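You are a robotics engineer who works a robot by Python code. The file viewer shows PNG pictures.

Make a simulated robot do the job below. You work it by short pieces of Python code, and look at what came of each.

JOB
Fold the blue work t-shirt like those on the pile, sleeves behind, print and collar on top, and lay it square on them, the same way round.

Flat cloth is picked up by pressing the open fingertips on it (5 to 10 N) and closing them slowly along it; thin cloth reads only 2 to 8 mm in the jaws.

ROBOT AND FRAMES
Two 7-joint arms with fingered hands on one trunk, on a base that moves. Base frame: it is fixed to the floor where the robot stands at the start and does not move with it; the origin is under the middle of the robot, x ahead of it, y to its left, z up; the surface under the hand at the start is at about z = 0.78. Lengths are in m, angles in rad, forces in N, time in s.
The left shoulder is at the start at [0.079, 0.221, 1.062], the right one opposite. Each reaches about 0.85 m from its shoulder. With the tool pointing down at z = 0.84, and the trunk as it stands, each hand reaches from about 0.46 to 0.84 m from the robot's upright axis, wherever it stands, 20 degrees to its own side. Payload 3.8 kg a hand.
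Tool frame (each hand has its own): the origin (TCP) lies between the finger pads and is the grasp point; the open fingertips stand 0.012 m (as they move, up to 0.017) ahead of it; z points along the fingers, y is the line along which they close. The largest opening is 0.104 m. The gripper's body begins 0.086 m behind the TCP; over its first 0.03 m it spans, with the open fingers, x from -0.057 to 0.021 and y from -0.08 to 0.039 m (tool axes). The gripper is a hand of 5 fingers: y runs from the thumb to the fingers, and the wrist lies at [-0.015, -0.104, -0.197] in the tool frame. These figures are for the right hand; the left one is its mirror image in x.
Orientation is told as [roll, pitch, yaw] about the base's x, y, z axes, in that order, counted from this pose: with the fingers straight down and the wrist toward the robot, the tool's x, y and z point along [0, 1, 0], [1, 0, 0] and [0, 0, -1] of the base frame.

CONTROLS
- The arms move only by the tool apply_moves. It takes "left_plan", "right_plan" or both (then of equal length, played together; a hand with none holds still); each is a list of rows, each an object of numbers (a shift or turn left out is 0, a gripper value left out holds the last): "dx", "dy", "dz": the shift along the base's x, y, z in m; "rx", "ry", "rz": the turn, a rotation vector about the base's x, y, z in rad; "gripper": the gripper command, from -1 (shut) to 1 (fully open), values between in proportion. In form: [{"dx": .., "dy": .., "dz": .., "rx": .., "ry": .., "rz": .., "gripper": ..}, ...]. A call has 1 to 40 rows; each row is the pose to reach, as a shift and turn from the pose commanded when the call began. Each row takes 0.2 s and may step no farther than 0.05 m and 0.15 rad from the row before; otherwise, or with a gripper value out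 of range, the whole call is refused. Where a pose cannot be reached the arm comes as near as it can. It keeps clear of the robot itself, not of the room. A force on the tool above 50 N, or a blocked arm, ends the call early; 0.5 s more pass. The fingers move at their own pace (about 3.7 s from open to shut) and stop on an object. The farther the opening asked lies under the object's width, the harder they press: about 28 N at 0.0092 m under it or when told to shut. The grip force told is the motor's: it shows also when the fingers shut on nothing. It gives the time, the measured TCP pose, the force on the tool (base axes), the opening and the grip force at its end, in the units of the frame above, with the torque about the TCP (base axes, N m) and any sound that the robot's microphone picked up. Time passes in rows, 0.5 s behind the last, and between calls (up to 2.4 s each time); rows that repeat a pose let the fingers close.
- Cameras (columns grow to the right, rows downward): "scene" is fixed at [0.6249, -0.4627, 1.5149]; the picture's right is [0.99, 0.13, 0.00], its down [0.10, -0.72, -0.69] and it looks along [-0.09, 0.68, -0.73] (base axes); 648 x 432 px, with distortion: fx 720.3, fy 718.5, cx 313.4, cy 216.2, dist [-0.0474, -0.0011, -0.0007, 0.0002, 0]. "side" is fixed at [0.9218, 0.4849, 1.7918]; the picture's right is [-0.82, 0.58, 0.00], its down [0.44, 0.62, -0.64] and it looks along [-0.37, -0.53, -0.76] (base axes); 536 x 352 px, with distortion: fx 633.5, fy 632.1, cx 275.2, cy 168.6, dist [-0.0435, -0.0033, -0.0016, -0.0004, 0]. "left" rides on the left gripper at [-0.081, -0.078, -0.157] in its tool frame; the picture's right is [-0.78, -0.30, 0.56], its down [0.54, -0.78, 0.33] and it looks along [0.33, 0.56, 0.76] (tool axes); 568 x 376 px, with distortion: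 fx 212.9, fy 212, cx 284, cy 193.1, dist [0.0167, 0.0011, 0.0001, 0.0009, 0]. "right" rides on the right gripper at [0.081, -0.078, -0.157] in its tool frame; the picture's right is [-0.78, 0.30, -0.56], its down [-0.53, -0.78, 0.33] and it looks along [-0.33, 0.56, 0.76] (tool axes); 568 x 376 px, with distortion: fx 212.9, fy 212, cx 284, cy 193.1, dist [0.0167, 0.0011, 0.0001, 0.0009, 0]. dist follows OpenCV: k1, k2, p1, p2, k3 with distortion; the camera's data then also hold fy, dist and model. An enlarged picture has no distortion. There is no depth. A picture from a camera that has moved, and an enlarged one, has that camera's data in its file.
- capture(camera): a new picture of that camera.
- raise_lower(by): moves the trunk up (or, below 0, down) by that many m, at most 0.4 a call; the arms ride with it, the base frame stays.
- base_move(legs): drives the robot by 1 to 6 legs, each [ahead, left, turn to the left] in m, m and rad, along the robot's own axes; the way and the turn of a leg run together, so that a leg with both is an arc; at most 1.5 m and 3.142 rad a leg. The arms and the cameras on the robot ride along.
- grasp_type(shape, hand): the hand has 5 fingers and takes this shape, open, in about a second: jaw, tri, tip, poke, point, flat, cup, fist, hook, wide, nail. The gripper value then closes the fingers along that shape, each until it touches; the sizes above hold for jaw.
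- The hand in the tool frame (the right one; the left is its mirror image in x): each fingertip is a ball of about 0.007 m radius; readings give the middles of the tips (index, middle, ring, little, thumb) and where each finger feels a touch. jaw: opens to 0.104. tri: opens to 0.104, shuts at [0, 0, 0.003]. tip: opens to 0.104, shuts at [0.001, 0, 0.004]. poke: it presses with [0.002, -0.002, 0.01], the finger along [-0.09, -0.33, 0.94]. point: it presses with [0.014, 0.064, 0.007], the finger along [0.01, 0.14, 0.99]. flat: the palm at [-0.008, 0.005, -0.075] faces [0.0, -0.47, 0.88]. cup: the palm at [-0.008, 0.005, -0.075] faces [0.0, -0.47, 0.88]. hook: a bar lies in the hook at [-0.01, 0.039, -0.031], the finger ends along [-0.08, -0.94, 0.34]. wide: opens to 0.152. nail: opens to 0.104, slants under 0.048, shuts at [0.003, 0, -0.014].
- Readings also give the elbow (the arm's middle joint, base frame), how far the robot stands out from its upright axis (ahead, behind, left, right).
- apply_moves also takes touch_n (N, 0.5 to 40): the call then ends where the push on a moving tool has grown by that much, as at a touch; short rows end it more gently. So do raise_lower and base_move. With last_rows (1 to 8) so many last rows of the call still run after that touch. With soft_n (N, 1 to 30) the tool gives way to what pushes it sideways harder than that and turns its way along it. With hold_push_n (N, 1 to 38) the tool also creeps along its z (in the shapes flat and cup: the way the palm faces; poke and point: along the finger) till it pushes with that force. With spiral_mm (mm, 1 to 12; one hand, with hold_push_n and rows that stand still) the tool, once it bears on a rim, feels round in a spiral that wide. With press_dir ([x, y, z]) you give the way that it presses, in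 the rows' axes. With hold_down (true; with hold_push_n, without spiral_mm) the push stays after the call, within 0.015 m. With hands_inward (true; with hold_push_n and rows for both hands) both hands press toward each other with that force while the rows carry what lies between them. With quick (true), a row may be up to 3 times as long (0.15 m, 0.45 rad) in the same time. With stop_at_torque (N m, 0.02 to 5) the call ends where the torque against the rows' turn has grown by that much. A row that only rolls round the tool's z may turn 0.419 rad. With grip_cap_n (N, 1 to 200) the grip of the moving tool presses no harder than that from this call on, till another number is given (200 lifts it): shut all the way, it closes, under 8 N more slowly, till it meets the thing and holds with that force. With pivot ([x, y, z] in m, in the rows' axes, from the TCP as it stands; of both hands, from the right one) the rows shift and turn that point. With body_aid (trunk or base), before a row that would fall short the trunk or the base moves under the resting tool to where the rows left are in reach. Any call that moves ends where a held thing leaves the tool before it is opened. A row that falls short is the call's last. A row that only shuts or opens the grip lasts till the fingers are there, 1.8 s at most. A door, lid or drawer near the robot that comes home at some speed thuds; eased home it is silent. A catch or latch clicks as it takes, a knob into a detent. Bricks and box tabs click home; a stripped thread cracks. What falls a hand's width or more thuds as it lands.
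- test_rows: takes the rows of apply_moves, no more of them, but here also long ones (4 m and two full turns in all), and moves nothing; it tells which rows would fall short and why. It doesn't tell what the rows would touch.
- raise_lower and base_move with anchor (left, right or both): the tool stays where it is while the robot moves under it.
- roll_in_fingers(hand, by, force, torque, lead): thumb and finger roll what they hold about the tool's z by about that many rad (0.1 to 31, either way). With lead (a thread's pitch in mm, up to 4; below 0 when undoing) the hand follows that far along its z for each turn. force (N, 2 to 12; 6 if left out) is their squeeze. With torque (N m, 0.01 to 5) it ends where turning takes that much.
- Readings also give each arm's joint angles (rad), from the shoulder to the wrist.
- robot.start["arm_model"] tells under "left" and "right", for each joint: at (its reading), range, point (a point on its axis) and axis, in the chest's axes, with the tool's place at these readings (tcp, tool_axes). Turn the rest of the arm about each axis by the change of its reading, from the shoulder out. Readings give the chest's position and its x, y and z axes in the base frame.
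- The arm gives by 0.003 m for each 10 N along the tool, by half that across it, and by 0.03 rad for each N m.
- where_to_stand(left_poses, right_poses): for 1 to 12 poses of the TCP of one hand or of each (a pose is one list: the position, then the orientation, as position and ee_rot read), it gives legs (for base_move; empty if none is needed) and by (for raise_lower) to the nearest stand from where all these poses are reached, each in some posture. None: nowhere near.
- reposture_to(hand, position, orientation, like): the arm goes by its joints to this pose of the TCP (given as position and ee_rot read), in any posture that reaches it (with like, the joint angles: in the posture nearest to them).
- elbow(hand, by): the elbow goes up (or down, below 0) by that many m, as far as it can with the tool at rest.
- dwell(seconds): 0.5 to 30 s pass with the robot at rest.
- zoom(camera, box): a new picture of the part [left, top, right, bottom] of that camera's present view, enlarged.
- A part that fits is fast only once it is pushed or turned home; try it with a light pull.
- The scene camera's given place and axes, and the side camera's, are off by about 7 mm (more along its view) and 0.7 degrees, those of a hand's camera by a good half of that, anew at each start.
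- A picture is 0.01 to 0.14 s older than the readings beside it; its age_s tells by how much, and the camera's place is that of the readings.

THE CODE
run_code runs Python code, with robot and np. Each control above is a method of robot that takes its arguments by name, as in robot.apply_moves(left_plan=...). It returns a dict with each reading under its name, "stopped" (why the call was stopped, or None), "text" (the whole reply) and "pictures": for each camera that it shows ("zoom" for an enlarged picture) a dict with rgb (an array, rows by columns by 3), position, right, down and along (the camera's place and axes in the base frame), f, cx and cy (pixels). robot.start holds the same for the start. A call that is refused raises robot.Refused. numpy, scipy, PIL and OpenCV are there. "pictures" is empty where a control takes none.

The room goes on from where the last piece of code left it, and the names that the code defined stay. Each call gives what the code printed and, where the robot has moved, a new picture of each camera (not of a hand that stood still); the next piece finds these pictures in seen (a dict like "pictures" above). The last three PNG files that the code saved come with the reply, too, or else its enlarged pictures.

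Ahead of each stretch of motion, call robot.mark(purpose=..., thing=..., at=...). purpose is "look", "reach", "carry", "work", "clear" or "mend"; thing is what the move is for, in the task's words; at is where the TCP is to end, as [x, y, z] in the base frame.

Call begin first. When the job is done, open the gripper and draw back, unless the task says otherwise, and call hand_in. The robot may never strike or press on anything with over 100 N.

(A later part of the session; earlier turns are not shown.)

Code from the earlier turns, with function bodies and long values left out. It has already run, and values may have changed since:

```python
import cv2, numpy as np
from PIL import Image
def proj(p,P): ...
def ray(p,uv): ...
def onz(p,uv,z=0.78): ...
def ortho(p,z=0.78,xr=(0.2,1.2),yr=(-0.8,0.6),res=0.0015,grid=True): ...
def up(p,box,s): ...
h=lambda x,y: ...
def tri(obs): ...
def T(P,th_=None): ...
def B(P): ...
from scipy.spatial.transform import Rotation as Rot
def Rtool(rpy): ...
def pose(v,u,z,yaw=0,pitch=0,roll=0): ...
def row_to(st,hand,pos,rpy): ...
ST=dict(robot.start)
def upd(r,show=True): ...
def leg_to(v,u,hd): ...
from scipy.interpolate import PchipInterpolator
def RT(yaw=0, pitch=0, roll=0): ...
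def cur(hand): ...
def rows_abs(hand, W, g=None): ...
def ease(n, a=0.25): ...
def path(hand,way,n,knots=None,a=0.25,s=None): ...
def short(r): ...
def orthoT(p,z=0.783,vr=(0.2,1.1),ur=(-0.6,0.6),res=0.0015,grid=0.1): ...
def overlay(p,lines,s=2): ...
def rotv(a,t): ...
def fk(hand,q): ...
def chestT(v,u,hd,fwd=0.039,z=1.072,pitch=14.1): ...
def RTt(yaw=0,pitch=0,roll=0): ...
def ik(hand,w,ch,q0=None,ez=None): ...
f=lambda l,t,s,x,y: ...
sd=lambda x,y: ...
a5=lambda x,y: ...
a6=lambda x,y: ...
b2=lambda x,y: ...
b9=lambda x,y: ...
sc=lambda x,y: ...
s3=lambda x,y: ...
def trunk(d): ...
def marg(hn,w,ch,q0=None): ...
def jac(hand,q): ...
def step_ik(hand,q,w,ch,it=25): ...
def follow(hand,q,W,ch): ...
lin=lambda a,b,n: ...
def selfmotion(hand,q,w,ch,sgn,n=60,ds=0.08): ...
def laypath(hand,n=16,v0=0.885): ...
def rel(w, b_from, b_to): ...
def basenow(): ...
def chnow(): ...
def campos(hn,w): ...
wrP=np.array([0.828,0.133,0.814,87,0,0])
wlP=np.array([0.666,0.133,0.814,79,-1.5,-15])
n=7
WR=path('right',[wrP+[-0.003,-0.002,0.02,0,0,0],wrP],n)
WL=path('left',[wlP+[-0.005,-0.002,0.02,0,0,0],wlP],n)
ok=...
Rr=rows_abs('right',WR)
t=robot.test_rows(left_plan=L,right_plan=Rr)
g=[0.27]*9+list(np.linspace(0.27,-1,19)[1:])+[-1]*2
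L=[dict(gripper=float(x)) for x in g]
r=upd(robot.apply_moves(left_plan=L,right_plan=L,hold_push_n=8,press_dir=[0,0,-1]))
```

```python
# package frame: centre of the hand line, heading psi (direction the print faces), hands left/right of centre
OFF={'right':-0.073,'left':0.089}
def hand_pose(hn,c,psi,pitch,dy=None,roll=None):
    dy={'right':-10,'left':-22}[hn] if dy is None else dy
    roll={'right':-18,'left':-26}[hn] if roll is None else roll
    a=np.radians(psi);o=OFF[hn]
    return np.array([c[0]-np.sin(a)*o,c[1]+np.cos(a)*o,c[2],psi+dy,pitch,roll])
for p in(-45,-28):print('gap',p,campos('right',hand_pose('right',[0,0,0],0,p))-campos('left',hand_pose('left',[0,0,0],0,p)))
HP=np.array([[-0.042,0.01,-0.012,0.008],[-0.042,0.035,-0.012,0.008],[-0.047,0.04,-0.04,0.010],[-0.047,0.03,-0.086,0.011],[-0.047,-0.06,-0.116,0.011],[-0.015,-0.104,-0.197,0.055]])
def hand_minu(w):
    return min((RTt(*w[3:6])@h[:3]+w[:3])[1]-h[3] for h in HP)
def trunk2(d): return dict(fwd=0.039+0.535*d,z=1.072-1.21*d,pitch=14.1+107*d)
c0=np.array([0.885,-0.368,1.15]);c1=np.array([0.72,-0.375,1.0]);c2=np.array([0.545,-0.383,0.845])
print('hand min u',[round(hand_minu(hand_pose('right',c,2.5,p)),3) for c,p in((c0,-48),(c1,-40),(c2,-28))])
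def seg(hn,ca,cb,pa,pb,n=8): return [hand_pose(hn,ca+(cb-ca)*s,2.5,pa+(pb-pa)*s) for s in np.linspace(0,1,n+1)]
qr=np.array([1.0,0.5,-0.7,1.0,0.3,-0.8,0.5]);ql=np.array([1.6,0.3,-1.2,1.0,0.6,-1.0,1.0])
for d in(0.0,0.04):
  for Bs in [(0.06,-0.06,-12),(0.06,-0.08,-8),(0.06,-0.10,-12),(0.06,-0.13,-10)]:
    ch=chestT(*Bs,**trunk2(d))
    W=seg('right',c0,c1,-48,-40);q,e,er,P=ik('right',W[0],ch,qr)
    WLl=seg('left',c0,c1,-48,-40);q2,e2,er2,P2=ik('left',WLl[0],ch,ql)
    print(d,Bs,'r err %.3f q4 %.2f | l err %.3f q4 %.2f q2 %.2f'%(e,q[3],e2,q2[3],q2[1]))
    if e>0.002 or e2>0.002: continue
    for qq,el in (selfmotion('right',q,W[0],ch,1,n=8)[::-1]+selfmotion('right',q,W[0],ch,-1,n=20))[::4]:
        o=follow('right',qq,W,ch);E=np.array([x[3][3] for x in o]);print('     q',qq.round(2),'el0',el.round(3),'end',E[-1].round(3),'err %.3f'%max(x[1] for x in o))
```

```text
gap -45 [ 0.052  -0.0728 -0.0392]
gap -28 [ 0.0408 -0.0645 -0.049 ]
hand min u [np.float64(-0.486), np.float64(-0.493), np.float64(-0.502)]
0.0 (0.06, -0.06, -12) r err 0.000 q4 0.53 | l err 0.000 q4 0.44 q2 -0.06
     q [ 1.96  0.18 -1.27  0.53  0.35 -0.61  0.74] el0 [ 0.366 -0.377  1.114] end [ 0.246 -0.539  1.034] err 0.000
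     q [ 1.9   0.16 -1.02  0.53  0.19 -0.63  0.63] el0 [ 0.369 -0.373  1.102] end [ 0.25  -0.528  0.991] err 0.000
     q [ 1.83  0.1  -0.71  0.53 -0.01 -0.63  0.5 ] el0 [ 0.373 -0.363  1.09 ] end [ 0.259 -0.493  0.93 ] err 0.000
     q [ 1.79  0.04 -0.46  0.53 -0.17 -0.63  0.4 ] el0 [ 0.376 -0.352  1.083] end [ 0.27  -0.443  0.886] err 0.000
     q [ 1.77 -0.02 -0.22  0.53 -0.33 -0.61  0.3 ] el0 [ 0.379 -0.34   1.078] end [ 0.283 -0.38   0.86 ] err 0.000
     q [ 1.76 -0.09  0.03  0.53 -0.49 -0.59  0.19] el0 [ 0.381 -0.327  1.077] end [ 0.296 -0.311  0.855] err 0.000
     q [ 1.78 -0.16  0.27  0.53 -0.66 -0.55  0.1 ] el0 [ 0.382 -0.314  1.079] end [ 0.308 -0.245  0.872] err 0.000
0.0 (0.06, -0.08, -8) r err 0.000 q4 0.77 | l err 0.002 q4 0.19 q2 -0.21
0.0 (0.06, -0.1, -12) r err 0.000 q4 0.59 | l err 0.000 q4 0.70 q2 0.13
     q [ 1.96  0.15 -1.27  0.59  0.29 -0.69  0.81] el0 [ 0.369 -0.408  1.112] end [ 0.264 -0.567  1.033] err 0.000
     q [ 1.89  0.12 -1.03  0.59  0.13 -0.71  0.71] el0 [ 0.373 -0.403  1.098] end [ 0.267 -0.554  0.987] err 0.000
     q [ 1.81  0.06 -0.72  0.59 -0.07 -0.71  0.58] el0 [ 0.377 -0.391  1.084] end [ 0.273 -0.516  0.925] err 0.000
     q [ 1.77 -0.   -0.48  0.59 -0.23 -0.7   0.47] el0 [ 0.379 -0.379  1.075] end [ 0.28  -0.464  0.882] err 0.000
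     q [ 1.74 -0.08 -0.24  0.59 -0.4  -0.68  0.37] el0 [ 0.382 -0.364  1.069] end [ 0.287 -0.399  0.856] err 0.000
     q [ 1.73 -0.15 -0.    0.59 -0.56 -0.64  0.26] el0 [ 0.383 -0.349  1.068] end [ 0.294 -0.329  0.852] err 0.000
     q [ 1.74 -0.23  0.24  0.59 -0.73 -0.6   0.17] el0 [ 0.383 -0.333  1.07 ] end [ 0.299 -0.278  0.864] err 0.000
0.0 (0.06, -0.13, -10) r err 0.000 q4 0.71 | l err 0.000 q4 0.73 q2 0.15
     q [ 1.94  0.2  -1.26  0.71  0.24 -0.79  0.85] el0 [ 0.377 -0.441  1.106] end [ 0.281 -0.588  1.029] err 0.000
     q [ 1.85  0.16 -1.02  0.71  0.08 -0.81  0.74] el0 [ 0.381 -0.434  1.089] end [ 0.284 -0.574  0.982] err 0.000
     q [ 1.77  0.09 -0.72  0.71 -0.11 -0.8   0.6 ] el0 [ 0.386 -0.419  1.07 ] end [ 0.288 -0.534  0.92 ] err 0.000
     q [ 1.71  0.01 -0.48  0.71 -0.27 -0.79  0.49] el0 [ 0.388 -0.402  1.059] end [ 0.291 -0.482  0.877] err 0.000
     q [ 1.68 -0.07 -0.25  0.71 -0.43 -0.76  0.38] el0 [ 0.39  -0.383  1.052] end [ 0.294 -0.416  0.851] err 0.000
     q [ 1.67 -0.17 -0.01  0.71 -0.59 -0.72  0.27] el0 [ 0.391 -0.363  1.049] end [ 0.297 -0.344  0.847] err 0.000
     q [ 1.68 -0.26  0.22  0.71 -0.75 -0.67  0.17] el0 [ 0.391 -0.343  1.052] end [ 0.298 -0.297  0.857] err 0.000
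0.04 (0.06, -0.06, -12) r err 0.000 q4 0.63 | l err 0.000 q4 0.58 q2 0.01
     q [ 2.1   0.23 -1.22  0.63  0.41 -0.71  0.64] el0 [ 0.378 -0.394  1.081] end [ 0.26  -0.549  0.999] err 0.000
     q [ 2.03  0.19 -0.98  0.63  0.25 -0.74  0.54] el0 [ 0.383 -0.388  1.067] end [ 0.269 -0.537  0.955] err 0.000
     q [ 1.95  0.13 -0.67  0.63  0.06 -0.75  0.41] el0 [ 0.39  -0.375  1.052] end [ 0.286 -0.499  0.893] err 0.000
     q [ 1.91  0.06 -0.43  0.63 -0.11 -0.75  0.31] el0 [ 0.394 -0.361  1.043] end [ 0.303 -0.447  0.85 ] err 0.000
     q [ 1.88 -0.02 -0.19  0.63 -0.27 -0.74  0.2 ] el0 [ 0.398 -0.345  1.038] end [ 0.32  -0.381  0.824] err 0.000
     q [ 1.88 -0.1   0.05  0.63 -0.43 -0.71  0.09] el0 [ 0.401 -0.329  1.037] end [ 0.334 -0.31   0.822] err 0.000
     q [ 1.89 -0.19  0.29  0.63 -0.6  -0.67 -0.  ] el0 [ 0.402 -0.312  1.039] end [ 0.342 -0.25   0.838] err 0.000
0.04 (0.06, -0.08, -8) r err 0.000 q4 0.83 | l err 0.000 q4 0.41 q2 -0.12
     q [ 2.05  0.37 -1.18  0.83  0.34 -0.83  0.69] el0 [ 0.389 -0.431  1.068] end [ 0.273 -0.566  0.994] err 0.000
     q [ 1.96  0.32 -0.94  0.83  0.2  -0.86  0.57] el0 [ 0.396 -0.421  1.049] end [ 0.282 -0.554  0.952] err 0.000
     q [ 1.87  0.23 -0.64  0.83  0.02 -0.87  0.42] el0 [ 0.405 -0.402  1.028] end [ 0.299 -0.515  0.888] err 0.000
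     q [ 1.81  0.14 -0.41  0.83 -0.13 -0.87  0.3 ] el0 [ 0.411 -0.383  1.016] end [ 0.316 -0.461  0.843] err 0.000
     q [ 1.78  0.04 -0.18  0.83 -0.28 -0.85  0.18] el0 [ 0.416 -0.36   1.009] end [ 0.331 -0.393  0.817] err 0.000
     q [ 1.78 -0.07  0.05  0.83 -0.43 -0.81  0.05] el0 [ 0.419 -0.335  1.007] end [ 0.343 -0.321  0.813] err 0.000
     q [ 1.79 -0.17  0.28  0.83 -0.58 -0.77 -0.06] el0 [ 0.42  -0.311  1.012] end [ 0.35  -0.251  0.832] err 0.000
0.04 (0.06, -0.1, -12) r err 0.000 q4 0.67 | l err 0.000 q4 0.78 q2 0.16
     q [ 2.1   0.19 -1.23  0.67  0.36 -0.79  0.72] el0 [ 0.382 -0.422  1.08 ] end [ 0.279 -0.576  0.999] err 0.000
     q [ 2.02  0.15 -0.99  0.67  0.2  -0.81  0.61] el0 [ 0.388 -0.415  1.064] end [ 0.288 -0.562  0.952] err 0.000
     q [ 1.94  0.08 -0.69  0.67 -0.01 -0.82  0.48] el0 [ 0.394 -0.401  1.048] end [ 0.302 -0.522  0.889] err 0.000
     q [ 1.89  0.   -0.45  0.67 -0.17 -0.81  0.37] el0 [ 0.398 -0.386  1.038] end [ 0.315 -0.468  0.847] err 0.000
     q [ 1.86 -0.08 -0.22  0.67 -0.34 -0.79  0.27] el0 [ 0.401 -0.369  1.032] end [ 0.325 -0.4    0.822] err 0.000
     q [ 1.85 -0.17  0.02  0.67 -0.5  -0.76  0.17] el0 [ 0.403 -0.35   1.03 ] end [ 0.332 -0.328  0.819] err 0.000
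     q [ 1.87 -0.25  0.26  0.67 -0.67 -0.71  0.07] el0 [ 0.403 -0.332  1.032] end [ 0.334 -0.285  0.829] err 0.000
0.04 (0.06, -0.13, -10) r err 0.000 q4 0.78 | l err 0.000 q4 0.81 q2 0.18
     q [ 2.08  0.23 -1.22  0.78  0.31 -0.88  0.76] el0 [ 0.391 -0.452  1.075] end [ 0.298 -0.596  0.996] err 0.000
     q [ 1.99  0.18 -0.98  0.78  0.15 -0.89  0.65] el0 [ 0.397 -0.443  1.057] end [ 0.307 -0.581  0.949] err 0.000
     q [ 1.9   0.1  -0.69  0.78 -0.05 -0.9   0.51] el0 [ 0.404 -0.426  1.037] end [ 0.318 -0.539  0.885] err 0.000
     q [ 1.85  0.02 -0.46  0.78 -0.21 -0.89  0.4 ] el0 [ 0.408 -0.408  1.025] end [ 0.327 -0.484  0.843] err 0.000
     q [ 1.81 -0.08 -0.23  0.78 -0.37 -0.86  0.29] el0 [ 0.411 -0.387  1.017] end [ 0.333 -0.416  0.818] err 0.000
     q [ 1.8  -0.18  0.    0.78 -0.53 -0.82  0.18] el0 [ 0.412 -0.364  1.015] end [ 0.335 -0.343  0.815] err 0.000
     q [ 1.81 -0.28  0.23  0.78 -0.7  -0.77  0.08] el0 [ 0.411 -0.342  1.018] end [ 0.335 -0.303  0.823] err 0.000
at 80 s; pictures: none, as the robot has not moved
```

```python
cA=np.array([0.7535,0.134,1.0])
bA=basenow()
for pit in(-15,-25,-35):
  for hn in('right','left'):
    w=hand_pose(hn,cA,90,pit)
    o=follow(hn,np.array(ST[hn+'_joint angles']),lin(cur(hn),w,12),chnow());E=np.array([x[3][3] for x in o])
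    q=o[-1][0];errs=[]
    for s in np.linspace(0,1,6)[1:]:
        q,e,er,P=step_ik(hn,q,w+[0,0,0.11*s,0,0,0],chestT(*bA,**trunk2(0.11*(1-s))));errs.append(e)
    print(pit,hn,'err %.3f'%max(x[1] for x in o),o[-1][0].round(2),E[:,2].min().round(3),'| after trunk err %.3f'%max(errs),q.round(2),P[3].round(2))
  print(campos('right',hand_pose('right',cA,90,pit))-campos('left',hand_pose('left',cA,90,pit)))
print(cur('left'),cur('right'),hand_pose('left',cA,90,-25),hand_pose('right',cA,90,-25))
```

```text
-15 right err 0.000 [ 1.95  0.43 -0.49  1.09  1.17 -1.5  -0.65] 0.887 | after trunk err 0.000 [ 1.85  0.31 -0.55  0.71  1.17 -1.36 -0.86] [ 0.5  -0.12  1.1 ]
-15 left err 0.000 [ 2.62 -0.1  -1.54  1.31  1.14 -1.85  2.14] 0.999 | after trunk err 0.000 [ 2.37 -0.13 -1.67  1.17  1.13 -1.69  2.1 ] [0.3  0.28 1.21]
[ 0.0559  0.0311 -0.0536]
-25 right err 0.000 [ 1.81  0.48 -0.39  1.24  1.22 -1.38 -0.62] 0.882 | after trunk err 0.000 [ 1.69  0.38 -0.45  0.92  1.23 -1.26 -0.81] [ 0.5  -0.15  1.05]
-25 left err 0.000 [ 2.65 -0.14 -1.62  1.35  1.07 -1.87  2.14] 0.999 | after trunk err 0.000 [ 2.41 -0.17 -1.75  1.22  1.06 -1.71  2.12] [0.3  0.27 1.22]
[ 0.0627  0.0386 -0.0503]
-35 right err 0.000 [ 1.67  0.5  -0.29  1.35  1.27 -1.25 -0.62] 0.86 | after trunk err 0.000 [ 1.55  0.41 -0.34  1.05  1.29 -1.15 -0.81] [ 0.5  -0.16  1.02]
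-35 left err 0.000 [ 2.69 -0.18 -1.71  1.39  0.99 -1.88  2.14] 0.999 | after trunk err 0.000 [ 2.44 -0.21 -1.84  1.26  0.99 -1.73  2.14] [0.3  0.25 1.22]
[ 0.0684  0.0456 -0.0455]
[  0.6655   0.1346   0.7959  79.0702  -1.7762 -15.0115] [ 0.8262  0.1338  0.7934 87.3208 -0.2292 -0.1719] [  0.6645   0.134    1.      68.     -25.     -26.    ] [  0.8265   0.134    1.      80.     -25.     -18.    ]
at 80 s; pictures: none, as the robot has not moved
```

```python
robot.mark(purpose='work',thing='blue work t-shirt',at=list(B([0.826,0.134,1.11])))
n=13
Ws={}
for hn in('right','left'):
    w=hand_pose(hn,cA,90,-20);c=cur(hn);m=c+(w-c)*0.15;m[2]=0.86
    Ws[hn]=path(hn,[m,w],n)
    o=follow(hn,np.array(ST[hn+'_joint angles']),Ws[hn],chnow());print(hn,max(x[1] for x in o),min(x[3][3][2] for x in o))
L=rows_abs('left',Ws['left']);Rr=rows_abs('right',Ws['right'])
t=robot.test_rows(left_plan=L,right_plan=Rr);print(short(t))
if 'every row' in t['text']:
    r=upd(robot.apply_moves(left_plan=L,right_plan=Rr))
```

```text
right 0.00011192809799045486 0.8896614914212393
left 0.00015144765243311318 0.9924221525105177
every row is in reach
t 82.6 stopped None
left T [0.6659 0.133  0.9949] rpy [-25.5 -19.6  67.8] F [0.8, -0.1, -0.6] w 0.0008 g 28.2 elbow [0.3421 0.303  1.0861]
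right T [0.8283 0.1333 0.9945] rpy [-17.9 -19.6  79.8] F [-0.7, 0.3, -0.7] w 0.0059 g 28.2 elbow [ 0.5571 -0.142   0.9071]
base [0.0565 0.0175] 21.7 out [0.8, 0.37, 0.3, 0.41] chest [0.1489 0.0577 0.9389]
at 83 s; pictures: scene, right, left, side
```

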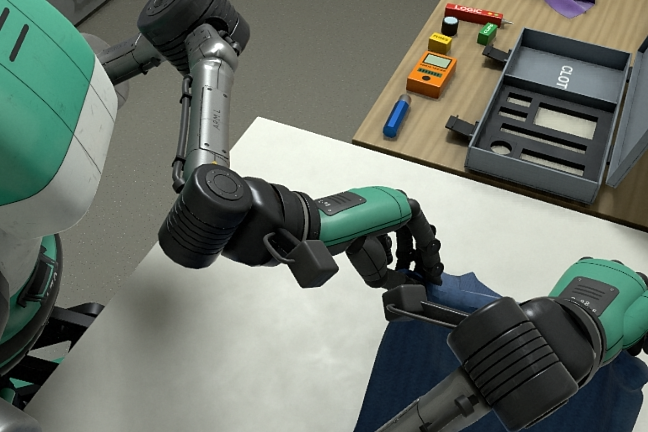

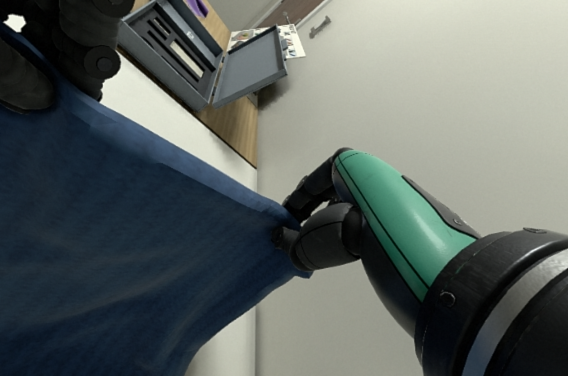

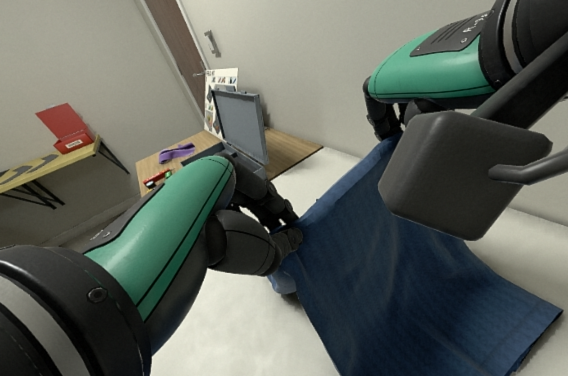

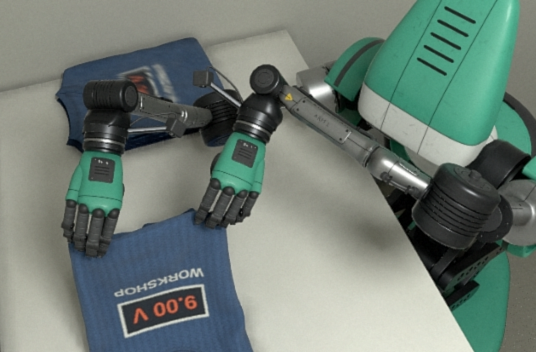

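```python
S19=dict(seen)
r=upd(robot.raise_lower(by=0.11))
print(r['left_joint angles'],r['right_joint angles'],r['chest axes'])
```

```text
t 85.0 stopped None
left T [0.6672 0.1336 1.1024] rpy [-25.7 -19.9  67.8] F [0.4, 0.1, -0.8] w 0.0008 g 27.6 elbow [0.3423 0.2688 1.088 ]
right T [0.8292 0.1336 1.1016] rpy [-17.7 -19.7  79.9] F [0.0, 0.5, -1.1] w 0.0059 g 27.9 elbow [ 0.5062 -0.1188  1.0562]
base [0.0565 0.0175] 21.7 out [0.8, 0.37, 0.3, 0.36] chest [0.0979 0.0369 1.0712]
[1.862, -0.248, -1.089, 1.206, 0.229, -1.995, 1.742] [1.696, 0.29, -0.3, 0.878, 1.023, -1.395, -0.848] [[0.9634, 0.11, -0.2446], [-0.1133, 0.9936, 0.0003], [0.2431, 0.0274, 0.9696]]
at 85 s; pictures: scene, right, left, side
```

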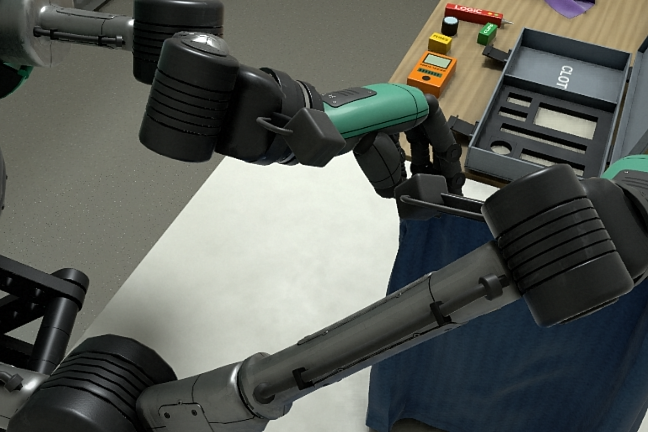

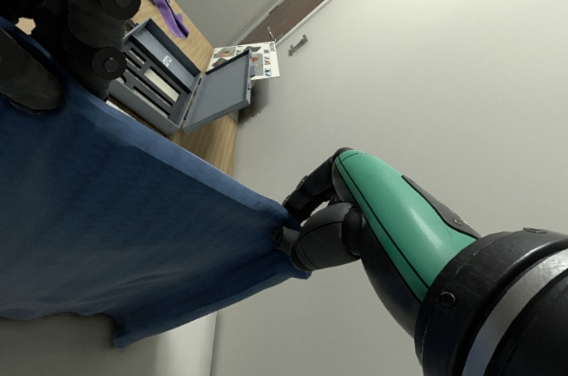

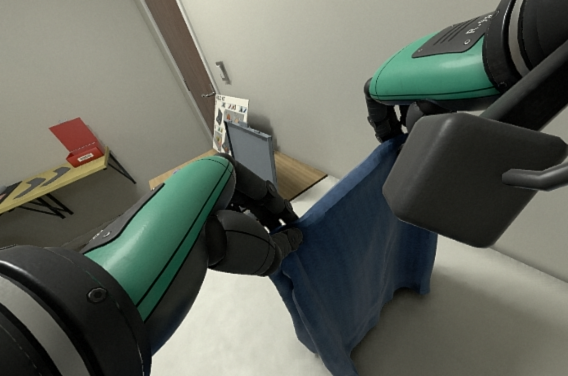

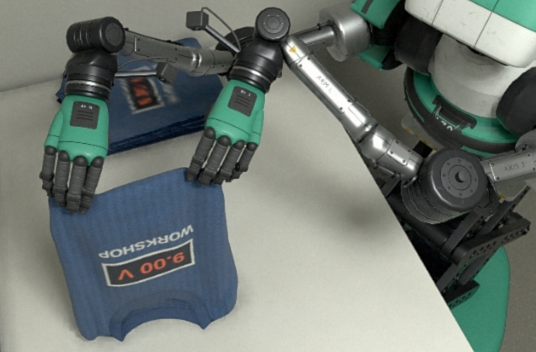

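```python
S20=dict(seen)
bA=basenow();Bs=np.array([0.06,-0.08,-13.])
cB=np.array([0.84,-0.345,1.19])   # hand-line centre when the base arrives at Bs
Wt={}
for hn in('right','left'):
    wB=hand_pose(hn,cB,2.5,-42);wA=np.array(rel(wB,Bs,bA));print(hn,wB.round(3),wA.round(3))
cAend=np.array(rel(list(cB)+[2.5,0,0],Bs,bA));print(cAend)
n=16;s=ease(n)
def carry(hn):
    W=[]
    for x in s:
        y=np.clip((x-0.12)/0.88,0,1);y=y*y*(3-2*y)*0.5+0.5*y
        c=np.array([0.756,0.1336,0])*(1-y)+np.r_[cAend[:2],0]*y;c[2]=1.102+(1.19-1.102)*(1-(1-min(1,x/0.5))**2)
        W.append(hand_pose(hn,c,90+(cAend[3]-90)*y,-20-22*y))
    return np.array(W)
for hn in('right','left'):
    Wt[hn]=carry(hn);o=follow(hn,np.array(ST[hn+'_joint angles']),Wt[hn],chnow());q=o[-1][0]
    print(hn,'err',max(x[1] for x in o),q.round(2),o[-1][3][3].round(3),'at B',np.round(rel(list(o[-1][3][3])+[0,0,0],bA,Bs)[:3],3))
    ch=chestT(*Bs,**trunk2(0));W=list(lin(hand_pose(hn,cB,2.5,-42),hand_pose(hn,c0,2.5,-48),5))+seg(hn,c0,np.array([0.74,-0.375,1.02]),-48,-40)
    o=follow(hn,q,W,ch);print('   lay err',max(x[1] for x in o),o[4][0].round(2),o[4][3][3].round(3),o[-1][3][3].round(3))
t=robot.test_rows(left_plan=rows_abs('left',Wt['left']),right_plan=rows_abs('right',Wt['right']));print(short(t))
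a=robot.zoom(camera='side',box=[30,150,290,352])
b=robot.zoom(camera='left',box=[250,180,480,376])
```

```text
right [  0.843  -0.418   1.19   -7.5   -42.    -18.   ] [  0.893   0.185   1.19   27.16  -42.    -18.   ]
left [  0.836  -0.256   1.19  -19.5   -42.    -26.   ] [  0.795   0.314   1.19   15.16  -42.    -26.   ]
[ 0.8488  0.2431  1.19   37.1598  0.      0.    ]
right err 7.428095587438224e-05 [ 1.8   0.11 -0.61  0.86  0.05 -1.01  0.35] [ 0.493 -0.059  1.079] at B [ 0.375 -0.391  1.079]
   lay err 7.31904611091299e-05 [ 1.84  0.02 -0.65  0.49 -0.09 -0.64  0.52] [ 0.373 -0.368  1.092] [ 0.287 -0.479  0.928]
left err 6.221821695693665e-05 [ 1.89  0.28 -1.04  1.    1.   -0.65  0.61] [0.296 0.416 1.097] at B [0.483 0.111 1.097]
   lay err 8.700663481480311e-05 [ 1.85  0.12 -1.03  0.66  1.14 -0.38  0.3 ] [0.472 0.061 1.087] [0.462 0.154 0.973]
every row is in reach
at 87 s; pictures: scene, side, 099_zoom.png, 100_zoom.png
```

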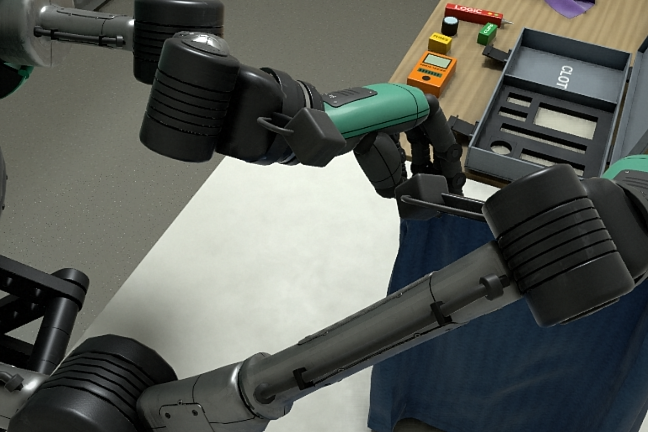

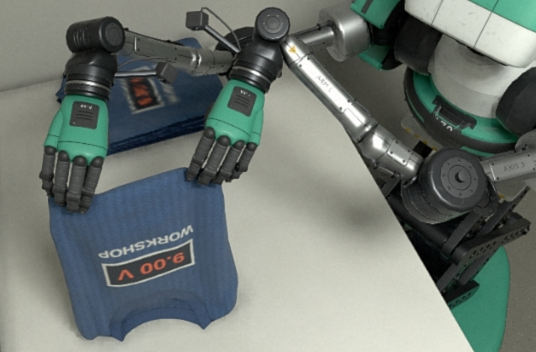

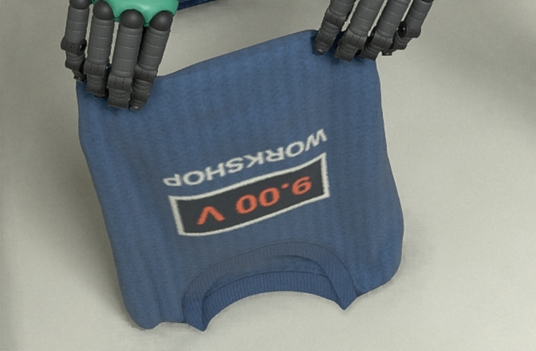

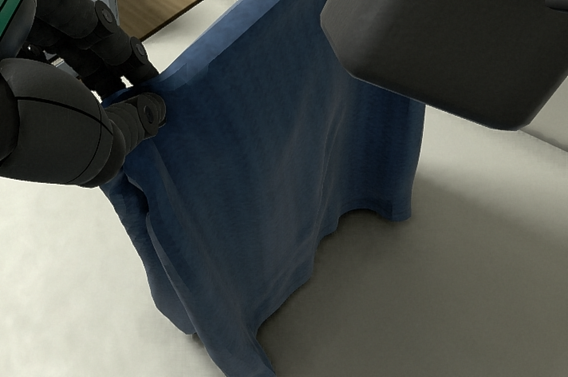

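```python
robot.mark(purpose='carry',thing='blue work t-shirt',at=list(B(hand_pose('right',c2,2.5,-28)[:3])))
r=upd(robot.apply_moves(left_plan=rows_abs('left',Wt['left']),right_plan=rows_abs('right',Wt['right'])))
print(r['left_joint angles'],r['right_joint angles'])
ch=chestT(*Bs,**trunk2(0));c1=np.array([0.74,-0.375,1.02])
q=np.array(ST['right_joint angles']);wB=hand_pose('right',cB,2.5,-42)
W=list(lin(wB,hand_pose('right',c0,2.5,-48),5))+seg('right',c0,c1,-48,-40)
q,e,er,P=step_ik('right',q,wB,ch);print('now',P[3].round(3))
for qq,el in [(q,P[3])]+selfmotion('right',q,wB,ch,-1,n=16)[1::2]:
    o=follow('right',qq,W,ch);print(qq.round(2),el.round(3),'->',o[4][3][3].round(3),o[-1][3][3].round(3))
```

```text
t 90.3 stopped None
left T [0.7945 0.3136 1.1922] rpy [-26.3 -42.   15.5] F [0.3, -0.5, -0.8] w 0.0007 g 28.5 elbow [0.2933 0.4172 1.1032]
right T [0.8917 0.1844 1.1923] rpy [-18.  -42.   27.1] F [-0.5, 0.7, -0.5] w 0.0025 g 28.4 elbow [ 0.492  -0.0583  1.0798]
base [0.0565 0.0175] 21.7 out [0.86, 0.37, 0.36, 0.33] chest [0.0978 0.0373 1.0693]
[1.92, 0.29, -1.082, 0.993, 1.025, -0.642, 0.634] [1.805, 0.105, -0.602, 0.86, 0.045, -1.014, 0.346]
now [ 0.369 -0.385  1.087]
[ 1.82  0.08 -0.61  0.79  0.04 -0.97  0.35] [ 0.369 -0.385  1.087] -> [ 0.373 -0.368  1.092] [ 0.287 -0.479  0.928]
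[ 1.79  0.04 -0.49  0.79 -0.05 -0.97  0.3 ] [ 0.372 -0.376  1.081] -> [ 0.374 -0.363  1.089] [ 0.291 -0.456  0.909]
[ 1.77 -0.01 -0.38  0.79 -0.13 -0.97  0.25] [ 0.374 -0.366  1.077] -> [ 0.375 -0.358  1.086] [ 0.296 -0.43   0.894]
[ 1.75 -0.06 -0.27  0.79 -0.22 -0.96  0.19] [ 0.376 -0.355  1.073] -> [ 0.376 -0.353  1.084] [ 0.301 -0.401  0.883]
[ 1.74 -0.11 -0.15  0.79 -0.3  -0.95  0.14] [ 0.377 -0.344  1.071] -> [ 0.376 -0.348  1.083] [ 0.305 -0.371  0.877]
[ 1.74 -0.16 -0.04  0.79 -0.39 -0.93  0.08] [ 0.379 -0.332  1.07 ] -> [ 0.377 -0.342  1.082] [ 0.31  -0.341  0.875]
[ 1.74 -0.21  0.07  0.79 -0.47 -0.92  0.03] [ 0.379 -0.321  1.07 ] -> [ 0.378 -0.336  1.082] [ 0.314 -0.31   0.878]
[ 1.75 -0.26  0.19  0.79 -0.55 -0.89 -0.02] [ 0.379 -0.31   1.072] -> [ 0.378 -0.331  1.083] [ 0.317 -0.28   0.885]
[ 1.76 -0.31  0.3   0.79 -0.64 -0.87 -0.06] [ 0.379 -0.299  1.075] -> [ 0.378 -0.326  1.084] [ 0.318 -0.269  0.889]
at 91 s; pictures: scene, right, left, side
```

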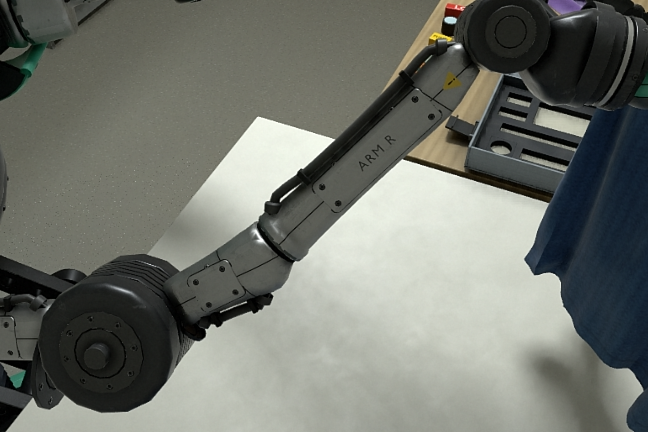

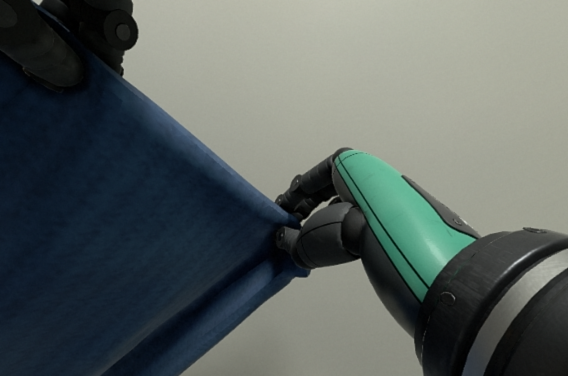

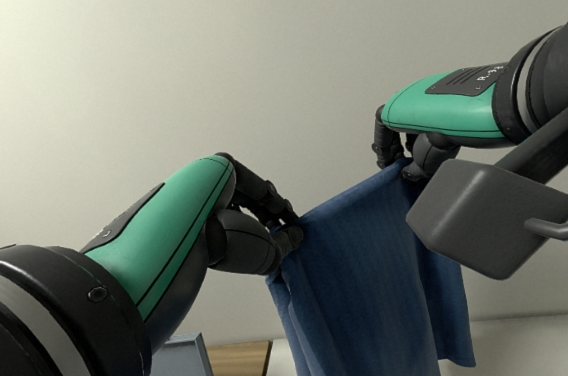

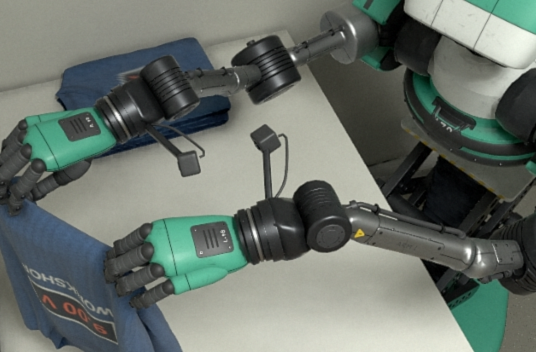

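```python
S21=dict(seen)
r=upd(robot.elbow(hand='right',by=-0.016))
print(r['right_joint angles'])
q=np.array(ST['right_joint angles']);chn=chnow()
bA=basenow()
# chest as it will stand at Bs
a=np.radians(Bs[2]-bA[2]);Rz=Rot.from_euler('z',a).as_matrix();chB=(Rz@(chn[0]-np.r_[bA[:2],0])+np.r_[Bs[:2],0],Rz@chn[1])
o=follow('right',q,[wB]+W,chB);print(o[0][3][3].round(3),o[5][3][3].round(3),o[-1][3][3].round(3))
if o[0][3][3][1]>-0.41:
    r=upd(robot.base_move(legs=[leg_to(*Bs)]))
```

```text
t 92.3 stopped None
left T [0.7943 0.3137 1.1919] rpy [-26.4 -42.   15.5] F [0.4, -0.5, -0.9] w 0.0007 g 28.1 elbow [0.2923 0.4169 1.1031]
right T [0.8914 0.1849 1.1925] rpy [-18.  -41.8  27.2] F [-0.6, 0.5, -0.3] w 0.0025 g 27.7 elbow [ 0.4837 -0.0367  1.069 ]
base [0.0565 0.0175] 21.7 out [0.86, 0.37, 0.36, 0.33] chest [0.097  0.0371 1.0709]
[1.749, 0.005, -0.368, 0.86, -0.126, -1.011, 0.225]
[ 0.381 -0.368  1.067] [ 0.381 -0.364  1.069] [ 0.3   -0.428  0.89 ]
t 95.2 stopped None
left T [ 0.8322 -0.2598  1.1918] rpy [-26.1 -41.9 -19.7] F [-0.1, -0.9, -0.9] w 0.0006 g 27.6 elbow [0.4813 0.113  1.103 ]
right T [ 0.8385 -0.4206  1.1923] rpy [-18.  -41.9  -7.8] F [-0.3, 0.6, -0.2] w 0.0025 g 27.9 elbow [ 0.3773 -0.3674  1.069 ]
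base [ 0.0596 -0.0728] -13.1 out [0.86, 0.38, 0.36, 0.34] chest [ 0.103  -0.0862  1.071 ]
at 96 s; pictures: scene, right, left, side
```

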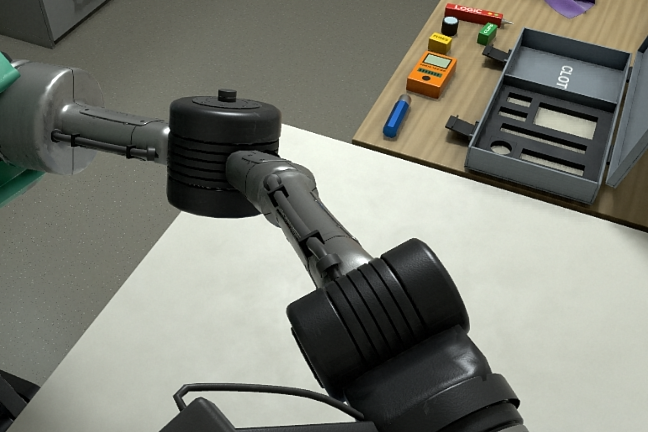

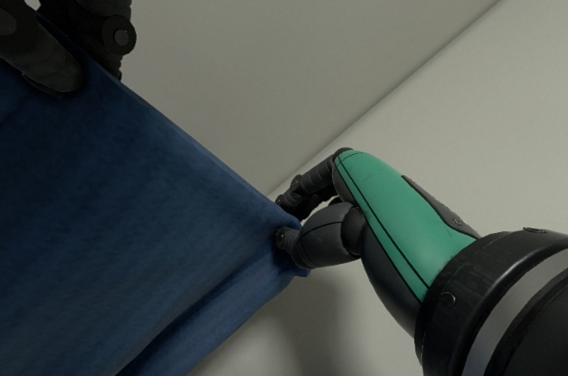

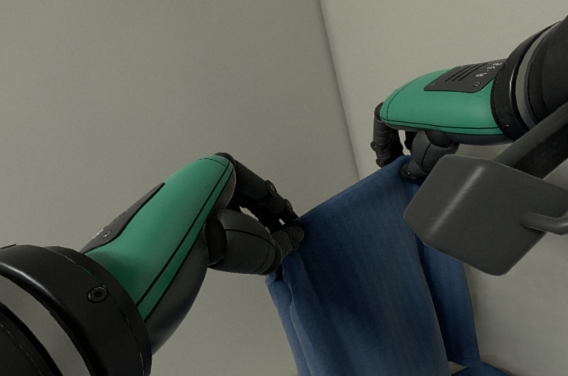

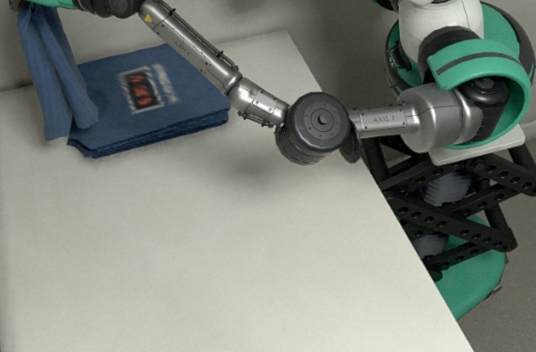

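```python
S22=dict(seen)
zz=robot.zoom(camera='side',box=[0,0,200,170])['pictures']['zoom']
ln=[([[0.835,-0.22,1.19],[0.835,-0.22,0.82]],(255,0,0)),([[0.835,-0.22,0.85],[0.84,-0.475,0.85]],(255,255,0)),([[0.78,-0.22,0.85],[0.89,-0.22,0.85]],(0,255,0)),([[0.51,-0.254,0.82],[0.82,-0.235,0.82],[0.839,-0.512,0.82],[0.521,-0.528,0.82],[0.51,-0.254,0.82]],(0,255,255))]
Image.fromarray(overlay(zz,ln,2)).save('a.png')
Image.fromarray(overlay(S22['left'],ln,2)).save('b.png')
```

```text
at 98 s; pictures: a.png, b.png
```

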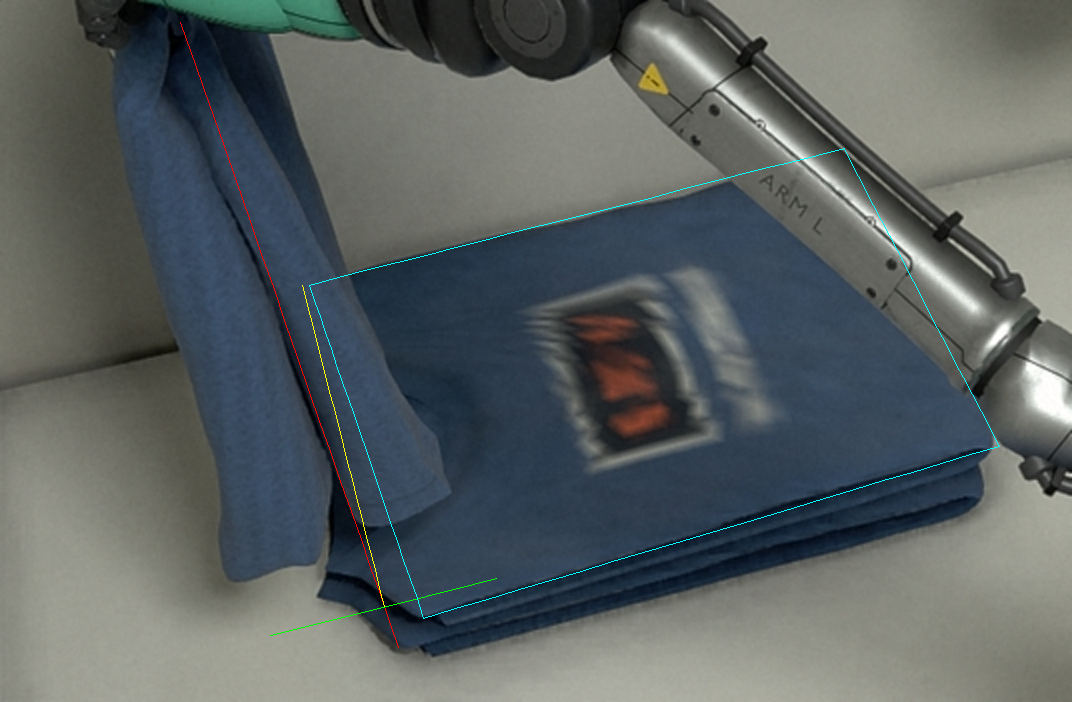

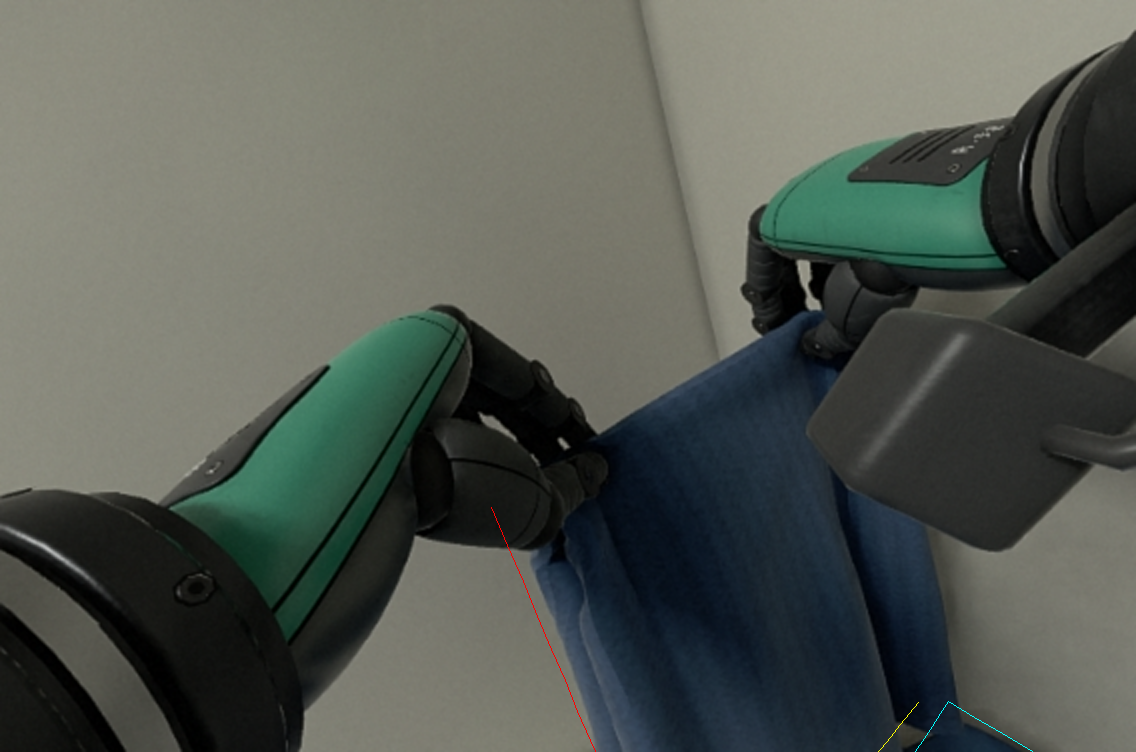

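```python
def onplane(p,uv,ax,val):
    o,d=ray(p,uv);o=T(o);d=T(d);return o+d*(val-o[ax])/d[ax]
for nm,uv in(('hem L near',(450/2,492/2)),('hem L far',(360/2,525/2)),('shoulder L far',(228/2,578/2)),('shoulder L near',(320/2,562/2))):
    print(nm,[onplane(zz,uv,1,u).round(3) for u in(-0.21,-0.23,-0.25)])
print('hem R',[onplane(S22['left'],(480,362),2,z).round(3) for z in(0.88,0.895,0.91)])
Image.fromarray(robot.zoom(camera='left',box=[340,220,540,376])['pictures']['zoom']['rgb']).save('b.png')
def cur_c():
    r_,l_=cur('right'),cur('left');return (r_[:3]*0.089+l_[:3]*0.073)/0.162
print(cur_c())
def laysegs(way,n,kn=None,a=0.2):
    # way: list of (v,u,z,pitch) for the centre of the hand line
    c=cur_c();P=np.array([list(c)+[cur('right')[4]]]+way)
    if kn is None:
        d=np.linalg.norm(np.diff(P[:,:3],axis=0),axis=1);kn=np.r_[0,np.cumsum(d)]/d.sum()
    C=PchipInterpolator(kn,P)(ease(n,a))
    return {hn:np.array([hand_pose(hn,x[:3],2.5,x[3]) for x in C]) for hn in('right','left')}
def check(Wd):
    for hn in('right','left'):
        o=follow(hn,np.array(ST[hn+'_joint angles']),Wd[hn],chnow());E=np.array([x[3][3] for x in o])
        print(hn,'err %.4f'%max(x[1] for x in o),'minq4 %.2f'%min(x[0][3] for x in o),'elbow end',E[-1].round(3),'min u %.3f z %.3f'%(E[:,1].min(),E[:,2].min()),'wrist u %.3f'%min(x[3][5][1] for x in o))
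    print('hand min u %.3f'%min(hand_minu(w) for w in Wd['right']))
    t=robot.test_rows(left_plan=rows_abs('left',Wd['left']),right_plan=rows_abs('right',Wd['right']));print(short(t));return 'every row' in t['text']
Wd=laysegs([[0.878,-0.362,1.175,-48],[0.888,-0.368,1.14,-48],[0.876,-0.369,1.113,-47],[0.838,-0.371,1.094,-45],[0.75,-0.375,1.016,-40]],18)
check(Wd)
```

```text
hem L near [array([ 0.789, -0.21 ,  0.923]), array([ 0.789, -0.23 ,  0.904]), array([ 0.79 , -0.25 ,  0.886])]
hem L far [array([ 0.832, -0.21 ,  0.916]), array([ 0.834, -0.23 ,  0.897]), array([ 0.835, -0.25 ,  0.878])]
shoulder L far [array([ 0.896, -0.21 ,  0.904]), array([ 0.899, -0.23 ,  0.884]), array([ 0.902, -0.25 ,  0.865])]
shoulder L near [array([ 0.855, -0.21 ,  0.899]), array([ 0.857, -0.23 ,  0.88 ]), array([ 0.859, -0.25 ,  0.861])]
hem R [array([ 0.804, -0.46 ,  0.88 ]), array([ 0.799, -0.45 ,  0.895]), array([ 0.794, -0.44 ,  0.91 ])]
[ 0.8356 -0.3481  1.1921]
right err 0.0002 minq4 0.53 elbow end [ 0.302 -0.425  0.894] min u -0.425 z 0.894 wrist u -0.375
left err 0.0001 minq4 0.70 elbow end [0.469 0.155 0.975] min u 0.070 z 0.975 wrist u -0.129
hand min u -0.493
every row is in reach
at 98 s; pictures: scene, side, b.png
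```

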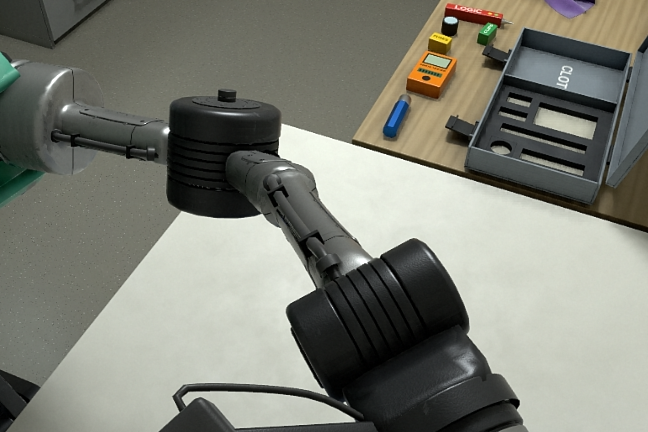

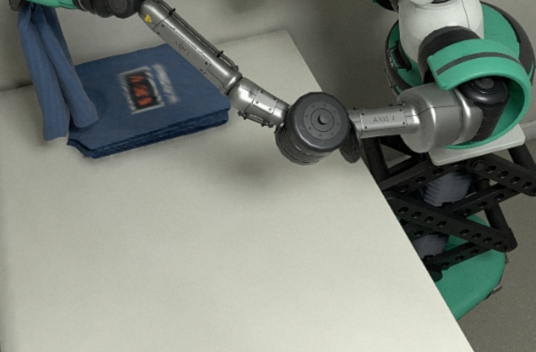

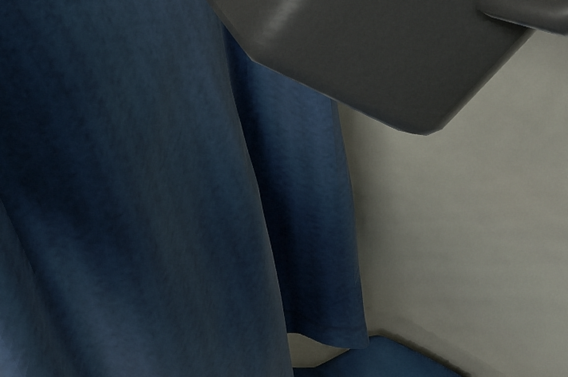

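```python
r=upd(robot.apply_moves(left_plan=rows_abs('left',Wd['left']),right_plan=rows_abs('right',Wd['right'])))
print(r['right_joint angles'])
zz=robot.zoom(camera='side',box=[20,10,250,175])['pictures']['zoom']
```

```text
t 101.7 stopped None
left T [ 0.7462 -0.2851  1.0163] rpy [-26.  -40.1 -19.3] F [-0.1, -0.8, -0.7] w 0.0006 g 28.0 elbow [0.4678 0.154  0.9721]
right T [ 0.7538 -0.4469  1.0159] rpy [-18.  -40.1  -7.5] F [0.1, 0.4, 0.0] w 0.0025 g 28.2 elbow [ 0.2971 -0.4495  0.908 ]
base [ 0.0596 -0.0728] -13.1 out [0.78, 0.38, 0.4, 0.38] chest [ 0.1031 -0.0856  1.0712]
[1.141, 0.353, -0.463, 1.611, -0.066, -1.108, 0.386]
at 103 s; pictures: scene, right, left, side, 112_zoom.png
```

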